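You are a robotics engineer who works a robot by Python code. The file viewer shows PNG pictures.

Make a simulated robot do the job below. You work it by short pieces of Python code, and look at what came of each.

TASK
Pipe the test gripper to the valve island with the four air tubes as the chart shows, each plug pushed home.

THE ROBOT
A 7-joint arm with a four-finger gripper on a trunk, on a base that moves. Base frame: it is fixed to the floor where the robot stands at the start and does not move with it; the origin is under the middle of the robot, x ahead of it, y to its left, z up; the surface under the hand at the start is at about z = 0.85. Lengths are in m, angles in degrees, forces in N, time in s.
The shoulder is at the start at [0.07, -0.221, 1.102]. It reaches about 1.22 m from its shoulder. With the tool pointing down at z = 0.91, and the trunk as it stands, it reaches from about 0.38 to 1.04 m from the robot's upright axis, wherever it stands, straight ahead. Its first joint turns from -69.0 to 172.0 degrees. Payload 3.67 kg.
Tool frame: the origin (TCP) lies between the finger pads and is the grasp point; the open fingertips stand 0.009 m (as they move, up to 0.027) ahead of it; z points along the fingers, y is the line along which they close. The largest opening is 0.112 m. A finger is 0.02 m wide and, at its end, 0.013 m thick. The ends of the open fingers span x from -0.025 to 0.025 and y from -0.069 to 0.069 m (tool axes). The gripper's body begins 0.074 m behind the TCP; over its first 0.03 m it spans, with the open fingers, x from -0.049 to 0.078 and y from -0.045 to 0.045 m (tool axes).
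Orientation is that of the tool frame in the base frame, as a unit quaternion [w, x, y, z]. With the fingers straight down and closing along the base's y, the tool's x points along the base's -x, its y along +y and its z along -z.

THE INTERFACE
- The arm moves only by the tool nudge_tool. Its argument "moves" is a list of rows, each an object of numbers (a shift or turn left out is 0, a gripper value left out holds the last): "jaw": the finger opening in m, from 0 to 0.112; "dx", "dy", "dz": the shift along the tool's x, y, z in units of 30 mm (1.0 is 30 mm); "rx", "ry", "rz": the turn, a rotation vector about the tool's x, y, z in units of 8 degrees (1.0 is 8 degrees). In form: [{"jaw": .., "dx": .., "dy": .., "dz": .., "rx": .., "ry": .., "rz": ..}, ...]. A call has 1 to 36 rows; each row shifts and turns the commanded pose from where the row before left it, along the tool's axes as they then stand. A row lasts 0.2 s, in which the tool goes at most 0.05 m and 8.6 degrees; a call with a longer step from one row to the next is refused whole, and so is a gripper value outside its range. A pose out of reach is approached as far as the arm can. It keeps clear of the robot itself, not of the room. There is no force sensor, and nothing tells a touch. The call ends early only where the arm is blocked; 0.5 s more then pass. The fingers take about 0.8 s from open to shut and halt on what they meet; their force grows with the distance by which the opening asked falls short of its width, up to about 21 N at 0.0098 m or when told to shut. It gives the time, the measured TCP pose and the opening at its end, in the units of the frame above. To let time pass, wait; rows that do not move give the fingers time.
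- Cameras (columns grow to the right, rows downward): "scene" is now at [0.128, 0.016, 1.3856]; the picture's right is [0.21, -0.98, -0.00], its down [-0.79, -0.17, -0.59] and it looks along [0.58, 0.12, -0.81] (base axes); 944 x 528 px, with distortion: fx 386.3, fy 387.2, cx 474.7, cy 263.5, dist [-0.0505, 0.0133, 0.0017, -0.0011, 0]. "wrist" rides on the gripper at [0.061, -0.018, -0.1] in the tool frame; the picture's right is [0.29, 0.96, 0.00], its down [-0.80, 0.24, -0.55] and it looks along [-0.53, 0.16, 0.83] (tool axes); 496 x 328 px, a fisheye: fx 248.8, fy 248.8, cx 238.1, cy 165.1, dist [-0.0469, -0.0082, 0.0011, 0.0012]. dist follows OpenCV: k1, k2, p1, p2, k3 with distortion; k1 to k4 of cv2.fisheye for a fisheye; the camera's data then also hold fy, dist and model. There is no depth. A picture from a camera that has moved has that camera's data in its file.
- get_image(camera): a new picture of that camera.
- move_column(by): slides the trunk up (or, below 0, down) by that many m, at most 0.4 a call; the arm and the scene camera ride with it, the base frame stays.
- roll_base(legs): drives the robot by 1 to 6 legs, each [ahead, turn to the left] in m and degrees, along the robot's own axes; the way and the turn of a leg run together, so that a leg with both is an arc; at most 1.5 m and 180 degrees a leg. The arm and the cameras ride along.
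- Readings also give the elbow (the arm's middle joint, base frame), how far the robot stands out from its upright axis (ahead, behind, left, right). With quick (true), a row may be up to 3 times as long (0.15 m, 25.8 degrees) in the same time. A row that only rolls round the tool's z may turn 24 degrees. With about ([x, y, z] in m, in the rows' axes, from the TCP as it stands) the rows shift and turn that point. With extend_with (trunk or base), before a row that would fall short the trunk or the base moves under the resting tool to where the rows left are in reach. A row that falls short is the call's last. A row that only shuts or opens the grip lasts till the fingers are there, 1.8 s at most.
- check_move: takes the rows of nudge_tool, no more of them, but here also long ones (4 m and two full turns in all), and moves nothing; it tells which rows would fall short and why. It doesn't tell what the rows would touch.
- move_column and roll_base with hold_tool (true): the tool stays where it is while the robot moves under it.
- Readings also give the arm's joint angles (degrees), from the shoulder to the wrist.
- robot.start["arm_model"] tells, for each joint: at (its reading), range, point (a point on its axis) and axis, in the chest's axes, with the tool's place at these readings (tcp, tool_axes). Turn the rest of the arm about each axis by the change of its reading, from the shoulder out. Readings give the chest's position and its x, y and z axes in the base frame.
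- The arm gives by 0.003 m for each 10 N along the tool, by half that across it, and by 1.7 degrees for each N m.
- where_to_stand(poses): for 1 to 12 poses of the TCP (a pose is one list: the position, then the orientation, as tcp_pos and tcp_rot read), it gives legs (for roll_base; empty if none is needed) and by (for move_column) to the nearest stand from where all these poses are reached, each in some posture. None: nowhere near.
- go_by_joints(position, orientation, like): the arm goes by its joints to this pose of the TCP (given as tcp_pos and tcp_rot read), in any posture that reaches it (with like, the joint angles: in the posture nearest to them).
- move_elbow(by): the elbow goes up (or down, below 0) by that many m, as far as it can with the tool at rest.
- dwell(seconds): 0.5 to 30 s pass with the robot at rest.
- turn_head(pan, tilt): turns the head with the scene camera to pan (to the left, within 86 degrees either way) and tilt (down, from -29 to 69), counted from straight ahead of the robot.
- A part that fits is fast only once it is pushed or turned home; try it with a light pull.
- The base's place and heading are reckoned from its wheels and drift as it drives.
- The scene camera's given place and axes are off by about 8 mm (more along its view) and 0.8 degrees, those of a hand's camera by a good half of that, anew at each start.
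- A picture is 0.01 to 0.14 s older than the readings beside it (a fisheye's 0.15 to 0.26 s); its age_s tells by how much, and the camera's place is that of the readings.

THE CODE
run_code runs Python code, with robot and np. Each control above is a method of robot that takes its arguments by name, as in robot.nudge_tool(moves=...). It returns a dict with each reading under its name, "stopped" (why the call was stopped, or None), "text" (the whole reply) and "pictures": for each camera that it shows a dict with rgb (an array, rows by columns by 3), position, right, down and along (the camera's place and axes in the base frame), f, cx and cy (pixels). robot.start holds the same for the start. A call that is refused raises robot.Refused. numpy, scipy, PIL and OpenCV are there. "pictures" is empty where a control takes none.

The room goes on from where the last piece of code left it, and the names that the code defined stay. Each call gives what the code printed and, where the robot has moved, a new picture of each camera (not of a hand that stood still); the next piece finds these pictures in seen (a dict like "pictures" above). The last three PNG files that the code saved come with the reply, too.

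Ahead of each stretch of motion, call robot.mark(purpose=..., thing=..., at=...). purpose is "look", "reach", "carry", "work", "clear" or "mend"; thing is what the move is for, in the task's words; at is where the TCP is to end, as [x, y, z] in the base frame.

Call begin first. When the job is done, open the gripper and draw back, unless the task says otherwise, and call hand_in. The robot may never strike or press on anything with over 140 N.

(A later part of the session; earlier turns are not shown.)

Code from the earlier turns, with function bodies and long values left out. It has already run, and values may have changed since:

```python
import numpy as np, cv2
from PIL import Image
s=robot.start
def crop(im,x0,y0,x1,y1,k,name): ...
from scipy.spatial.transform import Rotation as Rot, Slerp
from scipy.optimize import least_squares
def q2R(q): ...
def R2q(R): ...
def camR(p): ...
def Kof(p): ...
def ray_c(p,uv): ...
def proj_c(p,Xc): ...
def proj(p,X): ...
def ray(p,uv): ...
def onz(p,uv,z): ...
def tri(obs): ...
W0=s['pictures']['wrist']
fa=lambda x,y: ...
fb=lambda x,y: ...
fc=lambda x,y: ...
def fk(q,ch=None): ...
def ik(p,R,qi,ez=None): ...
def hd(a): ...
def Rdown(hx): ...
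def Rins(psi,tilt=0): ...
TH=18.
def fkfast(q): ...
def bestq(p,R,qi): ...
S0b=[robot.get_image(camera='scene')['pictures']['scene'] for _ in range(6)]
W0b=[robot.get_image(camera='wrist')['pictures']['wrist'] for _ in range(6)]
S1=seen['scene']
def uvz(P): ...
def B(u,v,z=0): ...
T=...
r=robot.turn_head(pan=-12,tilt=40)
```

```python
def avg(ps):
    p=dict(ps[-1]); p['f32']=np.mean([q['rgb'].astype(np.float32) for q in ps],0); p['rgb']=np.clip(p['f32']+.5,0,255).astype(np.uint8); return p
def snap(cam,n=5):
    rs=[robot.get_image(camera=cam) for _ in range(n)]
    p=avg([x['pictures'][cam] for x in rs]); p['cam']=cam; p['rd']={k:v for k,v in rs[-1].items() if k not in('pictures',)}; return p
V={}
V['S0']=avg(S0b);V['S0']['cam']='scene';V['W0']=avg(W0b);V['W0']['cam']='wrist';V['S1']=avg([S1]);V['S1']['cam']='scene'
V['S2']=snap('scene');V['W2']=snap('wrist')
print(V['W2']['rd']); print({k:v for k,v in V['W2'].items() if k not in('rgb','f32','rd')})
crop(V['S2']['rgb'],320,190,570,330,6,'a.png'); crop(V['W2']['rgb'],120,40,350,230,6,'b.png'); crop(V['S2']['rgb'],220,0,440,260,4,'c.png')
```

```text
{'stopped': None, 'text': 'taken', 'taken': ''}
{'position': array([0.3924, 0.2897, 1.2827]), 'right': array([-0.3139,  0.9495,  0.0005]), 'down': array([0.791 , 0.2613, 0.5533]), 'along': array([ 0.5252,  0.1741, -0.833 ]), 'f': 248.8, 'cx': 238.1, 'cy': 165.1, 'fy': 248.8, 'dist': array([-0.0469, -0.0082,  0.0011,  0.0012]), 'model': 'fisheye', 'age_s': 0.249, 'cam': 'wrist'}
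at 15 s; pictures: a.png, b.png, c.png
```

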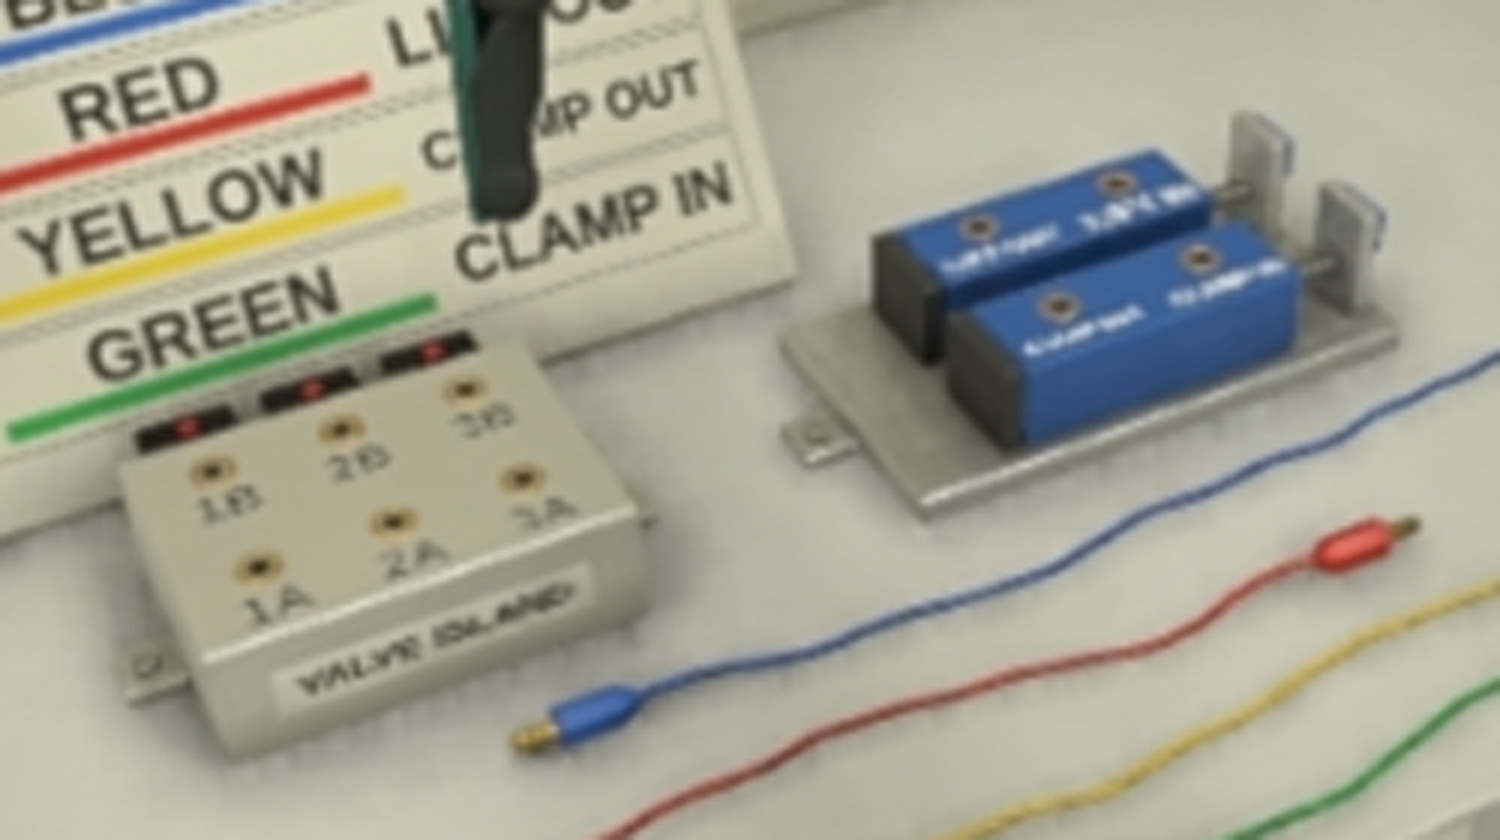

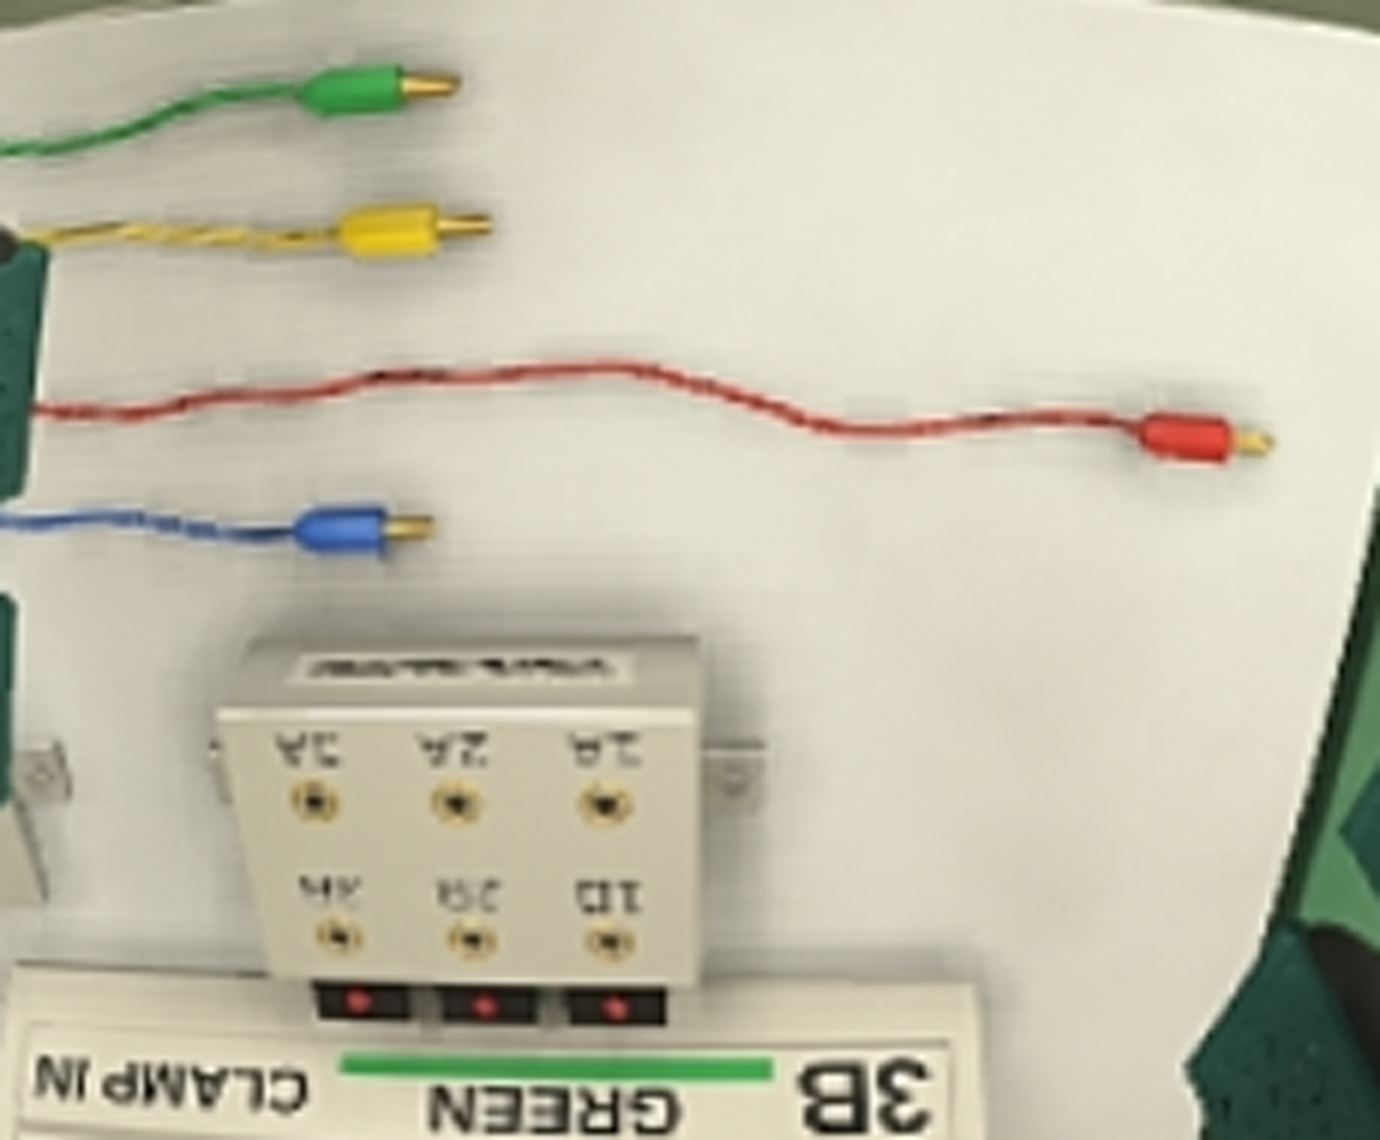

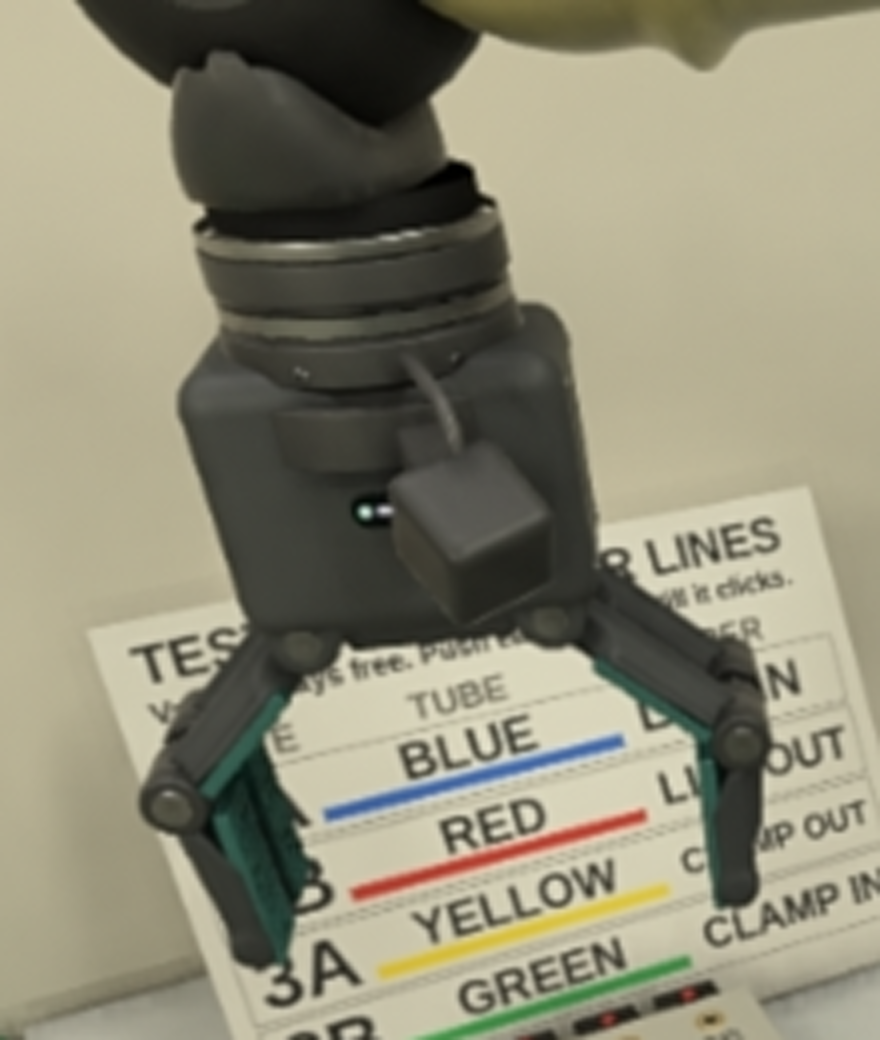

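```python
def cf(x0,y0,k): return lambda x,y:(x0+(x+.5)/k-.5,y0+(y+.5)/k-.5)
OBS={}
def add(v,d,f=None):
    for k,uv in d.items(): OBS[(v,k)]=np.array(f(*uv) if f else uv,float)
add('S0',{'1A':(386,698),'1B':(396,625),'2A':(483,690),'2B':(487,618),'3A':(580,683),'3B':(579,611),'LO':(993,581),'LI':(1115,574),'CO':(1014,657),'CI':(1142,648),'L1':(404,593),'L2':(493,585),'L3':(581,578)},fa)
add('W0',{'3A':(857,436),'3B':(842,501),'LO':(533,510),'LI':(440,510),'CO':(527,437),'CI':(427,438),'L3':(830,533)},fc)
add('S2',{'1A':(259,567),'1B':(212,470),'2A':(394,521),'2B':(341,429),'3A':(522,478),'3B':(465,389),'LO':(979,227),'LI':(1116,183),'CO':(1059,305),'CI':(1201,258),'L1':(188,428),'L2':(313,389),'L3':(432,351)},cf(320,190,6))
add('W2',{'1A':(605,805),'1B':(610,942),'2A':(457,804),'2B':(472,940),'3A':(315,802),'3B':(340,937),'L1':(617,1008),'L2':(485,1005),'L3':(358,1001)},cf(120,40,6))
def colmask(im,c):
    f=im.astype(np.float32); R_,G_,B_=f[...,0],f[...,1],f[...,2]; t=f.sum(2)+1e-3
    if c=='r': return (R_-np.maximum(G_,B_))/t
    if c=='g': return (G_-np.maximum(R_,B_))/t*1.5
    if c=='b': return (B_-R_)/t
    if c=='y': return (np.minimum(R_,G_)-B_)/t
def plugc(p,uv,c,rad=12,k=6,op=3.0):
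    x0=int(uv[0])-rad;y0=int(uv[1])-rad; x0=max(x0,0);y0=max(y0,0)
    im=cv2.resize(p['f32'][y0:y0+2*rad+1,x0:x0+2*rad+1],None,fx=k,fy=k,interpolation=cv2.INTER_CUBIC)
    m=colmask(im,c); bg=np.median(m); th=bg+(np.percentile(m,97)-bg)*0.45; b=(m>th).astype(np.uint8)
    n=int(op*k)|1; b=cv2.morphologyEx(b,cv2.MORPH_OPEN,cv2.getStructuringElement(cv2.MORPH_ELLIPSE,(n,n)))
    N,lab,st,ce=cv2.connectedComponentsWithStats(b); i=1+np.argmax(st[1:,4]); return np.array(cf(x0,y0,k)(*ce[i]))
gs={'S0':{'bL':fb(521,133),'rL':fb(88,212),'rR':fb(956,163),'yL':fb(482,256),'gL':fb(496,314),'gR':fb(1386,228),'yR':fb(1346,179),'bR':fb(1315,69)},
'W0':{'bL':fc(869,304),'rL':fc(1160,278),'rR':fc(442,224),'yL':fc(922,167),'gL':fc(918,100),'gR':fc(92,152)},
'S1':{'rL':(703,353),'bL':(872,488),'yL':(809,501)},
'S2':{'bL':(419,309),'rL':(284,377),'rR':(545,281),'yL':(428,348),'gL':(442,363),'gR':(654,266),'yR':(638,259),'bR':(615,234)},
'W2':{'bL':(177,128),'rL':(317,113),'yL':(184,78),'gL':(178,55)}}
for v,d in gs.items():
    for k,uv in d.items():
        if v=='S1' and k!='rL': continue
        OBS[(v,k)]=plugc(V[v],uv,k[0]); 
add('S1',{'1A':(857,401),'1B':(880,389),'2B':(913,412),'2A':(891,426)})
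add('S0',{'tFL':(199,309),'tFR':(741,260),'tBR':(631,94)}); add('S2',{'tFL':(245,474),'tFR':(689,264),'tBR':(543,169)}); add('S1',{'tFL':(614,351)})
OLD={'S0','W0','S1'}
CAL={'wrist':np.zeros(6),'scene':np.zeros(6),'odo':np.zeros(3)}
def campose(p,name=None,cal=None):
    cal=cal or CAL; c=cal[p['cam']]; R=camR(p); pos=p['position']+R@c[:3]; R=R@cv2.Rodrigues(c[3:6])[0]
    if name in OLD:
        o=cal['odo']; Rz=cv2.Rodrigues(np.array([0,0,o[2]]))[0]; pos=Rz@pos+[o[0],o[1],0]; R=Rz@R
    return pos,R
def cp(p,name=None):
    pos,R=campose(p,name); q=dict(p); q.update(position=pos,right=R[:,0],down=R[:,1],along=R[:,2]); return q
PTS={}
def BA(verbose=True,sig=None):
    names=sorted({k for v,k in OBS if sum(1 for vv,kk in OBS if kk==k)>=2}); views=sorted({v for v,k in OBS})
    X0=np.array([PTS[k] if k in PTS else tri([(cp(V[v],v),OBS[(v,kk)]) for v,kk in OBS if kk==k])[0] for k in names])
    per={v:[k for k in names if (v,k) in OBS] for v in views}; ix={k:i for i,k in enumerate(names)}
    sg=lambda v,k:(1.2 if k[0]=='t' or v=='S1' else 0.7 if k[0] in 'rgby' else 0.3)
    nv=len(views)
    def unpack(x): return {'wrist':x[:6],'scene':x[6:12],'odo':x[12:15]},x[15:15+6*nv].reshape(-1,6),x[15+6*nv:].reshape(-1,3)
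    def f(x,det=False):
        cal,dv,X=unpack(x); r=[cal['wrist']/([.003]*3+[.006]*3),cal['scene']/([.006]*3+[.01]*3),cal['odo']/[.01,.01,.02],(dv/([.0004]*3+[.001]*3)).ravel()]; D={}
        for j,v in enumerate(views):
            if not per[v]: continue
            pos,R=campose(V[v],v,cal); pos=pos+dv[j,:3]; R=cv2.Rodrigues(dv[j,3:])[0]@R
            e=proj_c(V[v],(X[[ix[k] for k in per[v]]]-pos)@R)-np.array([OBS[(v,k)] for k in per[v]]); D[v]=e
            r.append((e/np.array([sg(v,k) for k in per[v]])[:,None]).ravel())
        for grp,sd in ((['1A','2A','3A','1B','2B','3B'],.0002),(['LO','LI','CO','CI'],.0002),([k for k in names if k[0] in 'rgby'],.0007),([k for k in names if k[0]=='t'],.001)):
            z=X[[ix[k] for k in grp],2]; r.append((z-z.mean())/sd)
        r.append([(X[ix['tFL'],2]-X[ix['rL'],2]+0.0075)/.002])
        return D if det else np.concatenate(r)
    x0=np.r_[CAL['wrist'],CAL['scene'],CAL['odo'],np.zeros(6*nv),X0.ravel()]
    o=least_squares(f,x0,loss='soft_l1',f_scale=2,x_scale=0.001); cal,dv,X=unpack(o.x); CAL.update(cal); PTS.update({k:X[ix[k]].copy() for k in names})
    sd=np.sqrt(np.diag(np.linalg.inv(o.jac.T@o.jac)))
    if verbose:
        print('wrist',cal['wrist'],sd[:6]);print('scene',cal['scene'],sd[6:12]);print('odo',cal['odo'])
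        for k in names: print(k,PTS[k],uvz(PTS[k])[0],sd[15+6*nv:].reshape(-1,3)[ix[k]])
        for j,(v,e) in enumerate(f(o.x,True).items()): print(v,'rms',np.sqrt((e**2).mean()).round(2),[(k,ee.round(1)) for k,ee in zip(per[v],e) if np.abs(ee).max()>0.9],dv[j])
BA()
```

```text
wrist [ 0.002  -0.0036  0.0022 -0.0004  0.0036 -0.0035] [0.0024 0.0032 0.003  0.0041 0.0041 0.0034]
scene [ 0.0007 -0.0114  0.0003  0.0089  0.0065  0.0043] [0.0023 0.0036 0.0022 0.0035 0.004  0.0029]
odo [-0.0016 -0.0054  0.0001]
1A [0.6504 0.3455 0.9094] [0.7253 0.1276 0.9094] [0.0059 0.003  0.0045]
1B [0.7032 0.3622 0.9094] [0.7807 0.1272 0.9094] [0.0065 0.0032 0.0045]
2A [0.6647 0.3021 0.9094] [0.7255 0.0819 0.9094] [0.0061 0.003  0.0045]
2B [0.7172 0.3192 0.9094] [0.7807 0.082  0.9094] [0.0066 0.0032 0.0045]
3A [0.6787 0.2586 0.9094] [0.7254 0.0362 0.9094] [0.0062 0.003  0.0045]
3B [0.7313 0.2759 0.9094] [0.7807 0.0365 0.9094] [0.0067 0.0032 0.0045]
CI [ 0.7588 -0.0023  0.9098] [ 0.7209 -0.2366  0.9098] [0.007  0.0041 0.0048]
CO [0.7392 0.0579 0.9098] [ 0.7209 -0.1734  0.9098] [0.0068 0.0038 0.0048]
L1 [0.7391 0.3744 0.9007] [0.8186 0.1277 0.9007] [0.0071 0.0034 0.0049]
L2 [0.7523 0.3304 0.9018] [0.8176 0.0818 0.9018] [0.0072 0.0034 0.0048]
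L3 [0.7658 0.2871 0.9025] [0.817  0.0364 0.9025] [0.007  0.0034 0.0046]
LI [0.8156 0.0162 0.9098] [ 0.7807 -0.2366  0.9098] [0.0076 0.0042 0.0048]
LO [0.7961 0.0763 0.9098] [ 0.7807 -0.1734  0.9098] [0.0074 0.0039 0.0048]
bL [0.6066 0.2437 0.8667] [0.6522 0.0443 0.8667] [0.0056 0.0029 0.005 ]
bR [ 0.77   -0.2542  0.8667] [ 0.6537 -0.4797  0.8667] [0.0078 0.0062 0.005 ]
gL [0.4716 0.2149 0.8667] [0.5149 0.0587 0.8667] [0.0044 0.0024 0.005 ]
gR [ 0.6363 -0.2827  0.8667] [ 0.5178 -0.4655  0.8667] [0.0064 0.0059 0.005 ]
rL [0.493  0.4796 0.8665] [0.6171 0.3038 0.8665] [0.0047 0.0032 0.0049]
rR [ 0.636  -0.0249  0.8667] [ 0.5971 -0.2202  0.8667] [0.006 0.004 0.005]
tBR [ 1.1588 -0.2028  0.8582] [ 1.0394 -0.5509  0.8582] [0.0136 0.0076 0.0054]
tFL [0.3438 0.5078 0.8581] [0.4839 0.3767 0.8581] [0.0038 0.0034 0.0053]
tFR [ 0.6316 -0.374   0.8582] [ 0.4851 -0.5509  0.8582] [0.0072 0.0072 0.0054]
yL [0.5088 0.2362 0.8667] [0.5569 0.0674 0.8667] [0.0047 0.0025 0.005 ]
yR [ 0.6721 -0.2632  0.8667] [ 0.5579 -0.458   0.8667] [0.0068 0.0059 0.005 ]
S0 rms 0.36 [('tFL', array([-1.,  2.]))] [-0.0002  0.0001  0.0001  0.0004  0.0003  0.0003]
S1 rms 0.95 [('1B', array([-1.2, -1.5])), ('2A', array([0.9, 1.3])), ('2B', array([0.5, 0.9])), ('tFL', array([ 0.7, -1.4]))] [ 0.      0.      0.0001  0.0002 -0.0003 -0.0001]
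S2 rms 0.29 [('tFR', array([-0.2,  1.2]))] [ 0.0002 -0.0001 -0.0001 -0.0002 -0.0001 -0.0003]
W0 rms 0.19 [] [ 0.0001 -0.0001  0.0001 -0.0003 -0.0005  0.0001]
W2 rms 0.11 [] [-0.0001  0.0001 -0.0001  0.0003  0.0005  0.0001]
at 15 s; pictures: none, as the robot has not moved
```

```python
from scipy.interpolate import PchipInterpolator, CubicSpline
from scipy.spatial.transform import RotationSpline
ST={'r':r}; CMD={'p':np.array(r['tcp_pos']),'R':q2R(r['tcp_rot']),'jaw':0.112}
def meas(): return np.array(ST['r']['tcp_pos']),q2R(ST['r']['tcp_rot'])
def plan(wps,step=0.035,ang=7.5,ease=True,start=None):
    st=start or CMD
    P=[st['p']]+[np.array(w[0],float) for w in wps]; Rs=[st['R']]+[w[1] for w in wps]; J=[st['jaw']]
    for w in wps: J.append(w[2] if len(w)>2 and w[2] is not None else J[-1])
    d=[max(np.linalg.norm(P[i+1]-P[i])/step,np.degrees(Rot.from_matrix(Rs[i].T@Rs[i+1]).magnitude())/ang,1e-3) for i in range(len(wps))]
    t=np.r_[0,np.cumsum(d)]; fp=PchipInterpolator(t,np.array(P)); fr=Slerp(t,Rot.from_matrix(Rs))
    tt=np.linspace(0,t[-1],600); pp=fp(tt); rr=fr(tt)
    dr=(rr[:-1].inv()*rr[1:]).as_rotvec(degrees=True)
    ds=np.maximum(np.linalg.norm(np.diff(pp,axis=0),axis=1)/step,np.linalg.norm(dr,axis=1)/ang)+1e-9; S=np.r_[0,np.cumsum(ds)]
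    if ease and S[-1]>1.5:
        n=int(np.ceil(S[-1]+1.1)); w=np.ones(n); w[0]=.55; w[-1]=.35
    else: n=max(1,int(np.ceil(S[-1]-1e-6))); w=np.ones(n)
    tk=np.clip(np.interp(np.cumsum(w)/w.sum()*S[-1],S,tt),0,t[-1]); rows=[]; p,R=st['p'],st['R']; poses=[]; jl=st['jaw']
    for x in tk:
        pn=fp(x);Rn=fr(x).as_matrix(); dd=R.T@(pn-p)/0.03; rv=Rot.from_matrix(R.T@Rn).as_rotvec(degrees=True)/8; j=float(np.interp(x,t,J))
        row=dict(dx=dd[0],dy=dd[1],dz=dd[2],rx=rv[0],ry=rv[1],rz=rv[2])
        if (abs(j-jl)>=0.004 and abs(j-J[-1])>=0.004) or (abs(j-J[-1])<1e-6 and abs(j-jl)>1e-6): row['jaw']=j; jl=j
        rows.append({k:float(v) for k,v in row.items()}); p,R=pn,Rn; poses.append((p,R,jl))
    return rows,poses
def report():
    r=ST['r']; p,R=meas()
    print('t',r['t'],'stopped',r['stopped'],'tcp',p,'uvz',uvz(p)[0],'err mm',((p-CMD['p'])*1000).round(1),'rot err',Rot.from_matrix(R@CMD['R'].T).as_rotvec(degrees=True).round(2),'open',r['opening'])
    print('  q',r['joint angles'],'elbow uvz',uvz(r['elbow'])[0],'chest',r['chest position'])
def run(rows,poses):
    r=robot.nudge_tool(moves=rows); ST['r']=r
    CMD.update(p=poses[-1][0],R=poses[-1][1],jaw=poses[-1][2]); report()
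    if r['stopped']: print(r['text']); raise RuntimeError('stopped')
    return r
def go(wps,**k):
    rows,poses=plan(wps,**k)
    for i in range(0,len(rows),36): r=run(rows[i:i+36],poses[i:i+36])
    return r
def chk(wps,**k):
    rows,poses=plan(wps,**k); print(len(rows),'rows',robot.check_move(moves=rows[:36])['text'])
def grab(name,cams=('wrist','scene'),n=5):
    import time; time.sleep(0.3)
    for c in cams:
        p=snap(c,n); p['tcp']=meas(); p['cmd']=dict(CMD); p['open']=ST['r']['opening']; V[c[0].upper()+name]=p
w1=(B(0.60,0.10,1.06),Rdown(158),0.10); w2=(B(0.60,-0.10,0.99),Rdown(128),0.07); w3=(B(0.597,-0.2,0.93),Rdown(108),0.034)
chk([w1,w2,w3])
robot.mark(purpose='reach',thing='red tube, right plug',at=list(B(0.597,-0.205,0.885)))
go([w1]); grab('3')
```

```text
15 rows every row is in reach
t 17.0 stopped None tcp [0.54   0.2821 1.0598] uvz [0.6007 0.1014 1.0598] err mm [ 0.3  1.6 -0.2] rot err [-0.22  0.04 -0.01] open 0.1001
  q [129.9, 26.6, 64.2, 111.4, 121.8, 73.9, -84.6] elbow uvz [ 0.3082 -0.2647  1.3972] chest [-0.0837, 0.2567, 1.1012]
at 17 s; pictures: scene, wrist
```

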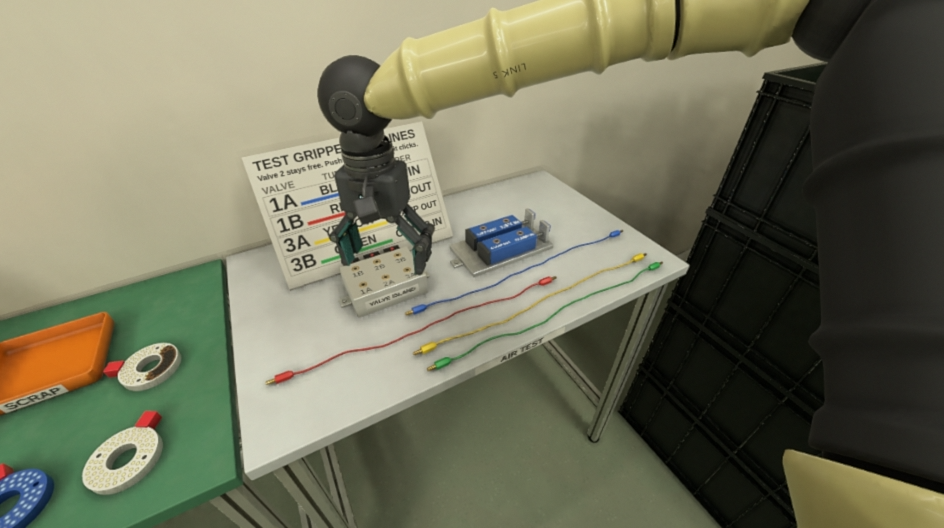

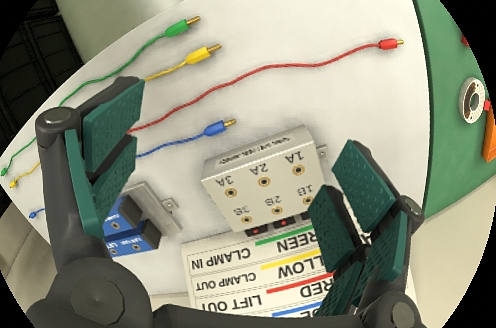

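```python
# nominal camera mount, to predict what the wrist camera sees from a pose
def mount():
    Ms=[];ts=[]
    for k,p in V.items():
        if k[0]=='W' and 'tcp' in p: P,R=p['tcp']; Ms.append(R.T@camR(p)); ts.append(R.T@(p['position']-P))
    P,R=np.array(s['tcp_pos']),q2R(s['tcp_rot']); Ms.append(R.T@camR(W0)); ts.append(R.T@(W0['position']-P))
    return Rot.from_matrix(Ms).mean().as_matrix(),np.mean(ts,0),np.std(ts,0)
MR,Mt,_=mount(); print(MR,Mt,_)
def wristat(P,R):
    q=dict(V['W2']); Rc=R@MR; q.update(position=P+R@Mt,right=Rc[:,0],down=Rc[:,1],along=Rc[:,2]); return cp(q)
for w in [(B(0.60,-0.10,0.99),Rdown(128)),(B(0.61,-0.13,0.99),Rdown(135)),(B(0.597,-0.2,0.93),Rdown(108))]:
    print({k:proj(wristat(*w[:2]),PTS[k])[0].round(0).tolist() for k in ['LO','LI','CO','CI','rR','3A','3B','yR','bR']})
go([(B(0.61,-0.12,0.995),Rdown(133),0.075)]); grab('4')
```

```text
[[ 0.2879 -0.798  -0.5295]
 [ 0.9577  0.2383  0.1616]
 [-0.0028 -0.5536  0.8328]] [ 0.0602 -0.0181 -0.1001] [0.0003 0.0007 0.0003]
{'LO': [319.0, 244.0], 'LI': [283.0, 269.0], 'CO': [284.0, 226.0], 'CI': [247.0, 255.0], 'rR': [169.0, 175.0], '3A': [429.0, 88.0], '3B': [447.0, 123.0], 'yR': [96.0, 249.0], 'bR': [139.0, 277.0]}
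{'LO': [316.0, 235.0], 'LI': [275.0, 260.0], 'CO': [285.0, 211.0], 'CI': [240.0, 240.0], 'rR': [166.0, 145.0], '3A': [440.0, 85.0], '3B': [452.0, 124.0], 'yR': [75.0, 225.0], 'bR': [117.0, 259.0]}
{'LO': [448.0, 180.0], 'LI': [409.0, 231.0], 'CO': [414.0, 162.0], 'CI': [369.0, 226.0], 'rR': [226.0, 140.0], '3A': [481.0, -51.0], '3B': [509.0, -8.0], 'yR': [154.0, 282.0], 'bR': [218.0, 301.0]}
t 19.1 stopped None tcp [0.6152 0.0772 0.993 ] uvz [ 0.6089 -0.1167  0.993 ] err mm [-2.   2.8 -2. ] rot err [ 0.14  0.32 -0.29] open 0.0746
  q [130.0, 42.5, 51.2, 109.8, 114.9, 72.9, -77.8] elbow uvz [ 0.2234 -0.3713  1.3412] chest [-0.0835, 0.2569, 1.1009]
at 19 s; pictures: scene, wrist
```

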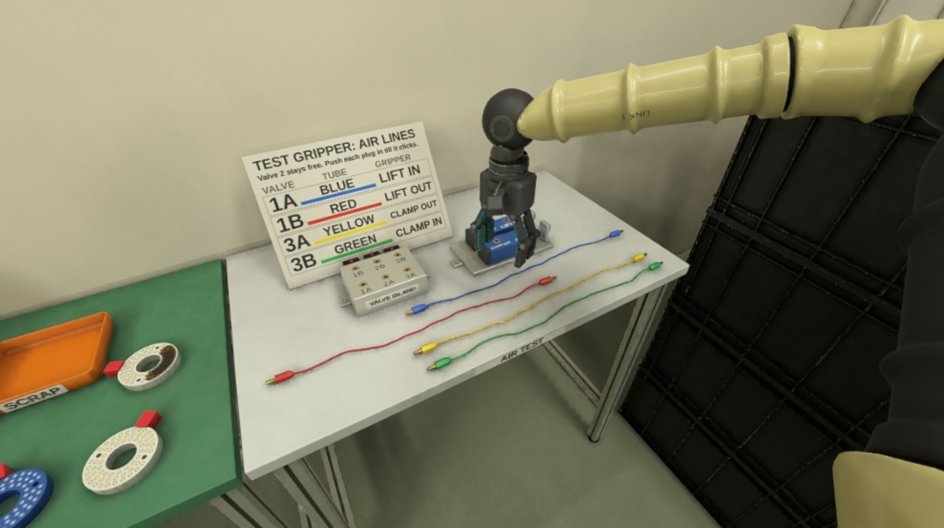

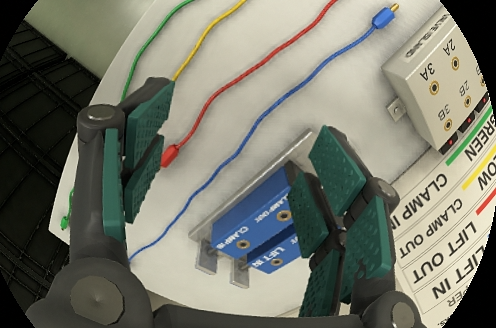

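```python
def toolfromcam(p): R=camR(p)@MR.T; return p['position']-R@Mt,R
for k in ('W3','W4'):
    P,R=toolfromcam(V[k]); print(k,P,V[k]['tcp'][0],V[k]['cmd']['p'],Rot.from_matrix(R@V[k]['tcp'][1].T).as_rotvec(degrees=True))
P,R,_=fk(np.array(ST['r']['joint angles']),np.zeros(3)); Rc=np.array(ST['r']['chest axes']).T; print('fk',Rc@P+ST['r']['chest position'])
def rect(v,X,half=0.014,res=0.0001):
    p=cp(V[v],v); g=np.arange(-half,half+1e-9,res); a,b=np.meshgrid(g,g)
    Pw=X+(-a.ravel()[:,None])*hd(TH+90)+(-b.ravel()[:,None])*hd(TH); uv=proj(p,Pw).astype(np.float32).reshape(len(g),len(g),2)
    return cv2.remap(V[v]['f32'],uv[...,0],uv[...,1],cv2.INTER_CUBIC),Pw.reshape(len(g),len(g),3)
L=[('W3',k) for k in ['1A','2A','3A','1B','2B','3B']]+[('W4',k) for k in ['2A','3A','2B','3B','CO','CI','LI']]+[('S2','CO'),('W2','1A')]
def sheet(ims,n,name):
    ims=[np.clip(i,0,255).astype(np.uint8) for i in ims]; ims+= [ims[0]*0]*((-len(ims))%n)
    Image.fromarray(np.vstack([np.hstack(ims[i:i+n]) for i in range(0,len(ims),n)])).save(name)
sheet([rect(v,PTS[k])[0] for v,k in L],5,'a.png')
crop(V['W4']['rgb'],140,110,340,310,6,'b.png')
```

```text
W3 [0.54   0.2815 1.0601] [0.54   0.2821 1.0598] [0.5397 0.2805 1.06  ] [0.058  0.0117 0.0528]
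W4 [0.6163 0.0782 0.9941] [0.6152 0.0772 0.993 ] [0.6172 0.0744 0.995 ] [-0.0591 -0.0596  0.1679]
fk [0.6151 0.077  0.9943]
at 19 s; pictures: a.png, b.png
```

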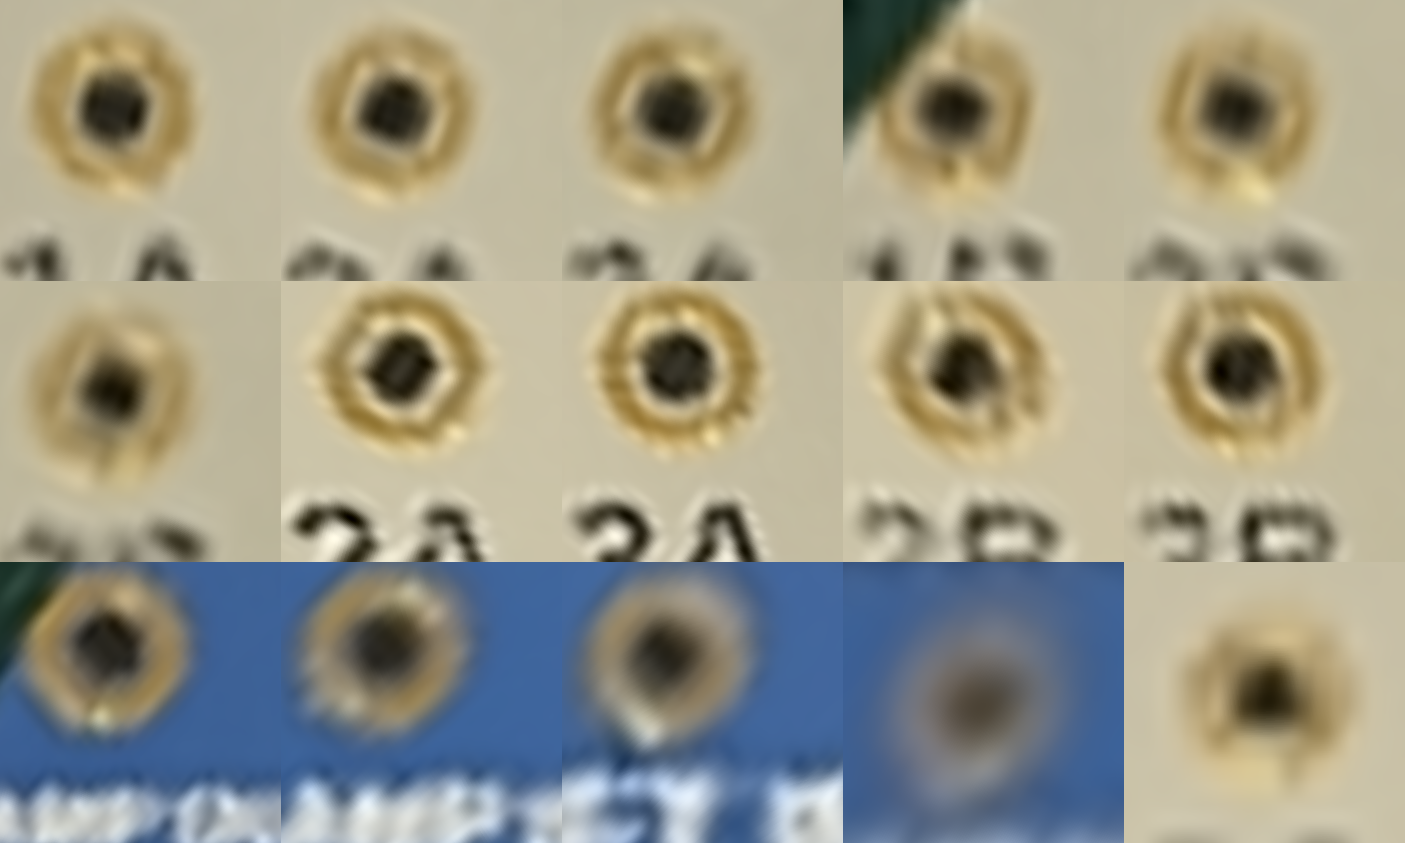

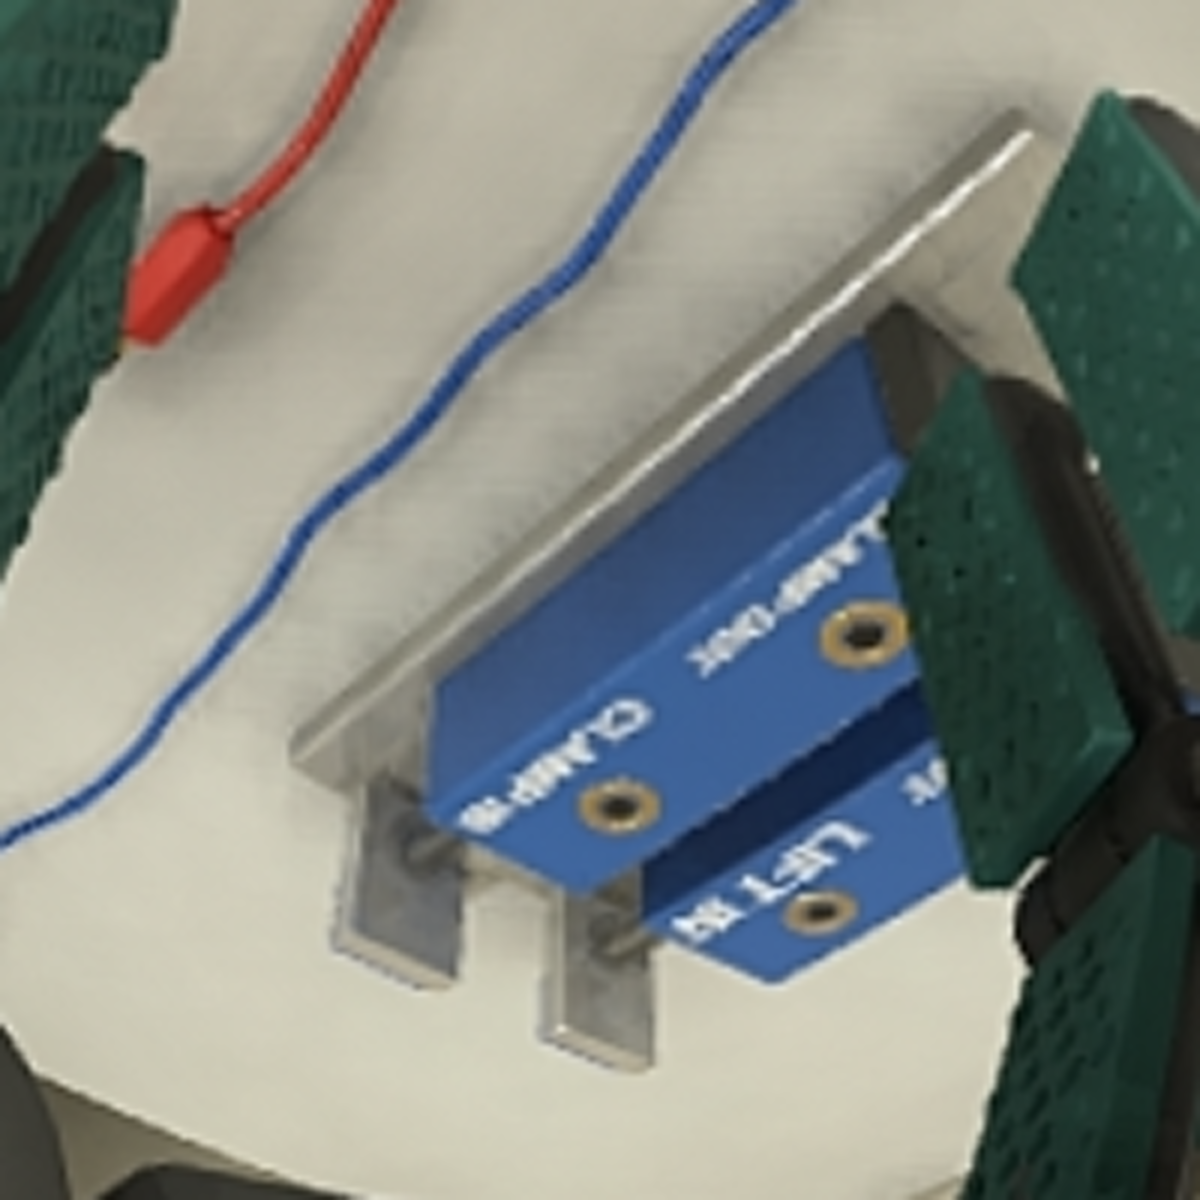

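```python
def portuv(v,X,R0=0.009):
    im,Pw=rect(v,X,half=0.016,res=0.0002); g=im.mean(2); sm=cv2.GaussianBlur(g,(0,0),8); big=cv2.GaussianBlur(g,(0,0),22)
    n=g.shape[0]; yy,xx=np.mgrid[:n,:n]; d=np.hypot(xx-n//2,yy-n//2)*0.0002
    rr=im[...,0]+im[...,1]+0.5*im[...,2]; sc_=cv2.GaussianBlur(rr,(0,0),8)-cv2.GaussianBlur(rr,(0,0),20); sc_[d>R0]=1e9; cy,cx=np.unravel_index(np.argmin(sc_),g.shape)
    for _ in range(4):
        d=np.hypot(xx-cx,yy-cy)*0.0002; lo=np.percentile(g[d<0.002],30); hi=np.median(g[(d>0.0048)&(d<0.0068)])
        w=np.clip((hi-g)/(hi-lo)*2-0.5,0,1)*(d<0.0052); cx=(w*xx).sum()/w.sum(); cy=(w*yy).sum()/w.sum()
    P=Pw[0,0]+(Pw[0,1]-Pw[0,0])*cx+(Pw[1,0]-Pw[0,0])*cy
    return proj(cp(V[v],v),P)[0],P,2*np.sqrt(w.sum()/np.pi)*0.2
def addports(v,ks,pr=True):
    for k in ks:
        uv,P,dia=portuv(v,PTS[k]); 
        if pr: print(v,k,uv.round(2),((P-PTS[k])*1000).round(1),round(dia,1), (uv-OBS[(v,k)]).round(2) if (v,k) in OBS else '')
        OBS[(v,k)]=uv
addports('W3',['1A','2A','3A','1B','2B','3B']); addports('W4',['2A','3A','2B','3B','CO','CI','LI']); addports('W2',['1A','2A','3A','1B','2B','3B']);addports('W0',['3A','3B','LO','LI','CO','CI'])
for v in('S0','S2'): addports(v,['1A','2A','3A','1B','2B','3B','LO','LI','CO','CI'],False)
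for v,ks in {'W3':['rL','gL','yL','bL'],'W4':['bL']}.items():
    for k in ks: OBS[(v,k)]=plugc(V[v],proj(cp(V[v]),PTS[k])[0],k[0],rad=22,op=5.5)
BA()
```

```text
W3 1A [297.99 169.57] [2.1 3.5 0. ] 6.5 
W3 2A [263.6  181.38] [1.9 3.5 0. ] 6.2 
W3 3A [230.43 192.27] [1.9 3.7 0. ] 6.1 
W3 1B [307.64 200.05] [1.9 3.8 0. ] 5.8 
W3 2B [276.75 210.22] [2.  3.7 0. ] 6.0 
W3 3B [246.24 219.51] [2.  3.4 0. ] 5.7 
W4 2A [455.03  63.11] [4.4 3.5 0. ] 6.2 
W4 3A [434.    87.43] [4.4 4.1 0. ] 6.6 
W4 2B [467.3  101.18] [4.4 3.5 0. ] 6.0 
W4 3B [447.83 124.54] [4.3 3.9 0. ] 6.4 
W4 CO [283.64 215.55] [4.3 4.7 0. ] 6.9 
W4 CI [242.64 244.2 ] [4.1 5.  0. ] 7.0 
W4 LI [276.32 261.58] [3.2 4.9 0. ] 6.8 
W2 1A [220.37 173.76] [ 0.7 -0.3  0. ] 6.6 [-0.05  0.01]
W2 2A [195.67 173.56] [ 0.6 -0.5  0. ] 6.2 [-0.08 -0.03]
W2 3A [171.98 173.27] [ 0.8 -0.5  0. ] 5.4 [-0.1   0.02]
W2 1B [221.14 196.5 ] [ 0.2 -0.3  0. ] 6.0 [-0.11 -0.08]
W2 2B [198.24 196.18] [ 0.6 -0.6  0. ] 5.7 [-0.01 -0.07]
W2 3B [176.03 195.7 ] [ 0.9 -0.6  0. ] 5.7 [-0.22 -0.05]
W0 3A [325.59 174.9 ] [-0.9  0.4  0. ] 6.4 [ 0.26 -0.1 ]
W0 3B [320.3  196.79] [-0.4 -0.   0. ] 7.0 [-0.04  0.12]
W0 LO [217.52 199.62] [-0.7  0.1  0. ] 7.1 [ 0.19 -0.04]
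W0 LI [186.47 199.54] [-0.8  0.2  0. ] 6.3 [ 0.14 -0.12]
W0 CO [215.37 175.39] [-0.3  0.1  0. ] 6.4 [0.03 0.06]
W0 CI [181.93 175.76] [-0.3  0.3  0. ] 6.9 [-0.07  0.1 ]
wrist [ 0.0003 -0.0005  0.0069 -0.0046  0.0077 -0.0056] [0.0016 0.0022 0.003  0.0024 0.0032 0.0028]
scene [ 0.     -0.0132  0.001   0.0099  0.0049  0.0023] [0.0021 0.0032 0.0024 0.003  0.0032 0.0023]
odo [ 0.001  -0.0089  0.0007]
1A [0.6602 0.3488 0.9045] [0.7357 0.1277 0.9045] [0.0023 0.0017 0.0036]
1B [0.7135 0.3662 0.9045] [0.7918 0.1278 0.9045] [0.0024 0.0019 0.0036]
2A [0.6747 0.3049 0.9045] [0.7359 0.0815 0.9045] [0.0023 0.0017 0.0036]
2B [0.728  0.3226 0.9045] [0.7921 0.0819 0.9045] [0.0024 0.0019 0.0036]
3A [0.689  0.2611 0.9045] [0.736  0.0354 0.9045] [0.0023 0.0018 0.0036]
3B [0.7424 0.2787 0.9045] [0.7922 0.0356 0.9045] [0.0024 0.0019 0.0036]
CI [ 0.7712 -0.0029  0.9051] [ 0.7325 -0.2411  0.9051] [0.0023 0.0021 0.0037]
CO [0.7511 0.0579 0.9051] [ 0.7323 -0.1771  0.9051] [0.0022 0.002  0.0037]
L1 [0.7504 0.3786 0.8954] [0.8307 0.1282 0.8954] [0.0032 0.0021 0.0039]
L2 [0.7639 0.3342 0.8966] [0.8298 0.0817 0.8966] [0.0031 0.0021 0.0039]
L3 [0.7778 0.2903 0.8972] [0.8295 0.0358 0.8972] [0.0028 0.002  0.0038]
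LI [0.8282 0.016  0.9051] [ 0.7926 -0.2407  0.9051] [0.0025 0.0023 0.0037]
LO [0.8084 0.0768 0.9051] [ 0.7926 -0.1768  0.9051] [0.0025 0.0022 0.0037]
bL [0.6169 0.2459 0.8605] [0.6627 0.0432 0.8605] [0.0021 0.0016 0.0037]
bR [ 0.7844 -0.2585  0.8605] [ 0.6661 -0.4882  0.8605] [0.0038 0.0031 0.0038]
gL [0.4802 0.2162 0.8603] [0.5235 0.0573 0.8603] [0.0017 0.0014 0.0037]
gR [ 0.6486 -0.2874  0.8604] [ 0.5281 -0.4738  0.8604] [0.0028 0.0028 0.0038]
rL [0.501  0.4847 0.8602] [0.6262 0.3061 0.8602] [0.0022 0.0017 0.0037]
rR [ 0.6475 -0.0264  0.8605] [ 0.6077 -0.2252  0.8605] [0.0024 0.002  0.0038]
tBR [ 1.1789 -0.2053  0.852 ] [ 1.0577 -0.5595  0.852 ] [0.0088 0.0048 0.0044]
tFL [0.3493 0.5126 0.8519] [0.4906 0.3795 0.8519] [0.0024 0.0024 0.0042]
tFR [ 0.644  -0.3801  0.8521] [ 0.495  -0.5605  0.8521] [0.0044 0.0041 0.0044]
yL [0.5178 0.2378 0.8604] [0.566  0.0662 0.8604] [0.0018 0.0014 0.0037]
yR [ 0.685  -0.2679  0.8604] [ 0.5687 -0.4664  0.8604] [0.0033 0.0029 0.0038]
S0 rms 0.38 [('tFL', array([-1.1,  2.1]))] [-0.0002  0.      0.0001  0.0002  0.0003  0.0003]
S1 rms 0.99 [('1B', array([-1.2, -1.5])), ('2A', array([1.1, 1.5])), ('tFL', array([ 0.9, -1.2]))] [ 0.0001 -0.0001  0.0001 -0.     -0.0006 -0.0005]
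S2 rms 0.32 [('tFR', array([-0.4,  1.3]))] [ 0.0003 -0.     -0.0001  0.0003 -0.0004  0.0001]
W0 rms 0.18 [] [ 0.0001  0.      0.0002 -0.     -0.0006  0.0002]
W2 rms 0.09 [] [ 0.      0.0003  0.      0.0008 -0.0002  0.0004]
W3 rms 0.08 [] [-0.0003  0.     -0.0002 -0.      0.0007  0.0001]
W4 rms 0.08 [] [-0.     -0.0003 -0.0001 -0.0001  0.0003 -0.0005]
at 19 s; pictures: none, as the robot has not moved
```

```python
def sync():
    p,R=meas(); CMD['p']=p; CMD['R']=R
sync()
go([(B(0.608,-0.19,0.955),Rdown(112),0.045),(B(0.608,-0.206,0.925),Rdown(108),0.034)]); grab('5')
crop(V['W5']['rgb'],120,60,420,260,5,'a.png'); crop(V['W0']['rgb'],0,60,460,300,3,'b.png'); crop(V['S5']['rgb'],480,170,620,310,7,'c.png')
P,R=toolfromcam(V['W5']); print(P,Rot.from_matrix(R@CMD['R'].T).as_rotvec(degrees=True))
```

```text
t 21.2 stopped None tcp [ 0.6441 -0.0073  0.9286] uvz [ 0.6103 -0.206   0.9286] err mm [2.2 0.7 3.6] rot err [0.16 0.03 0.14] open 0.0338
  q [128.3, 46.9, 44.0, 107.0, 110.8, 68.6, -60.9] elbow uvz [ 0.1986 -0.3975  1.3139] chest [-0.0833, 0.2564, 1.1009]
[ 0.6438 -0.0074  0.9289] [-0.0106  0.0027  0.1563]
at 21 s; pictures: scene, wrist, a.png, b.png, c.png
```

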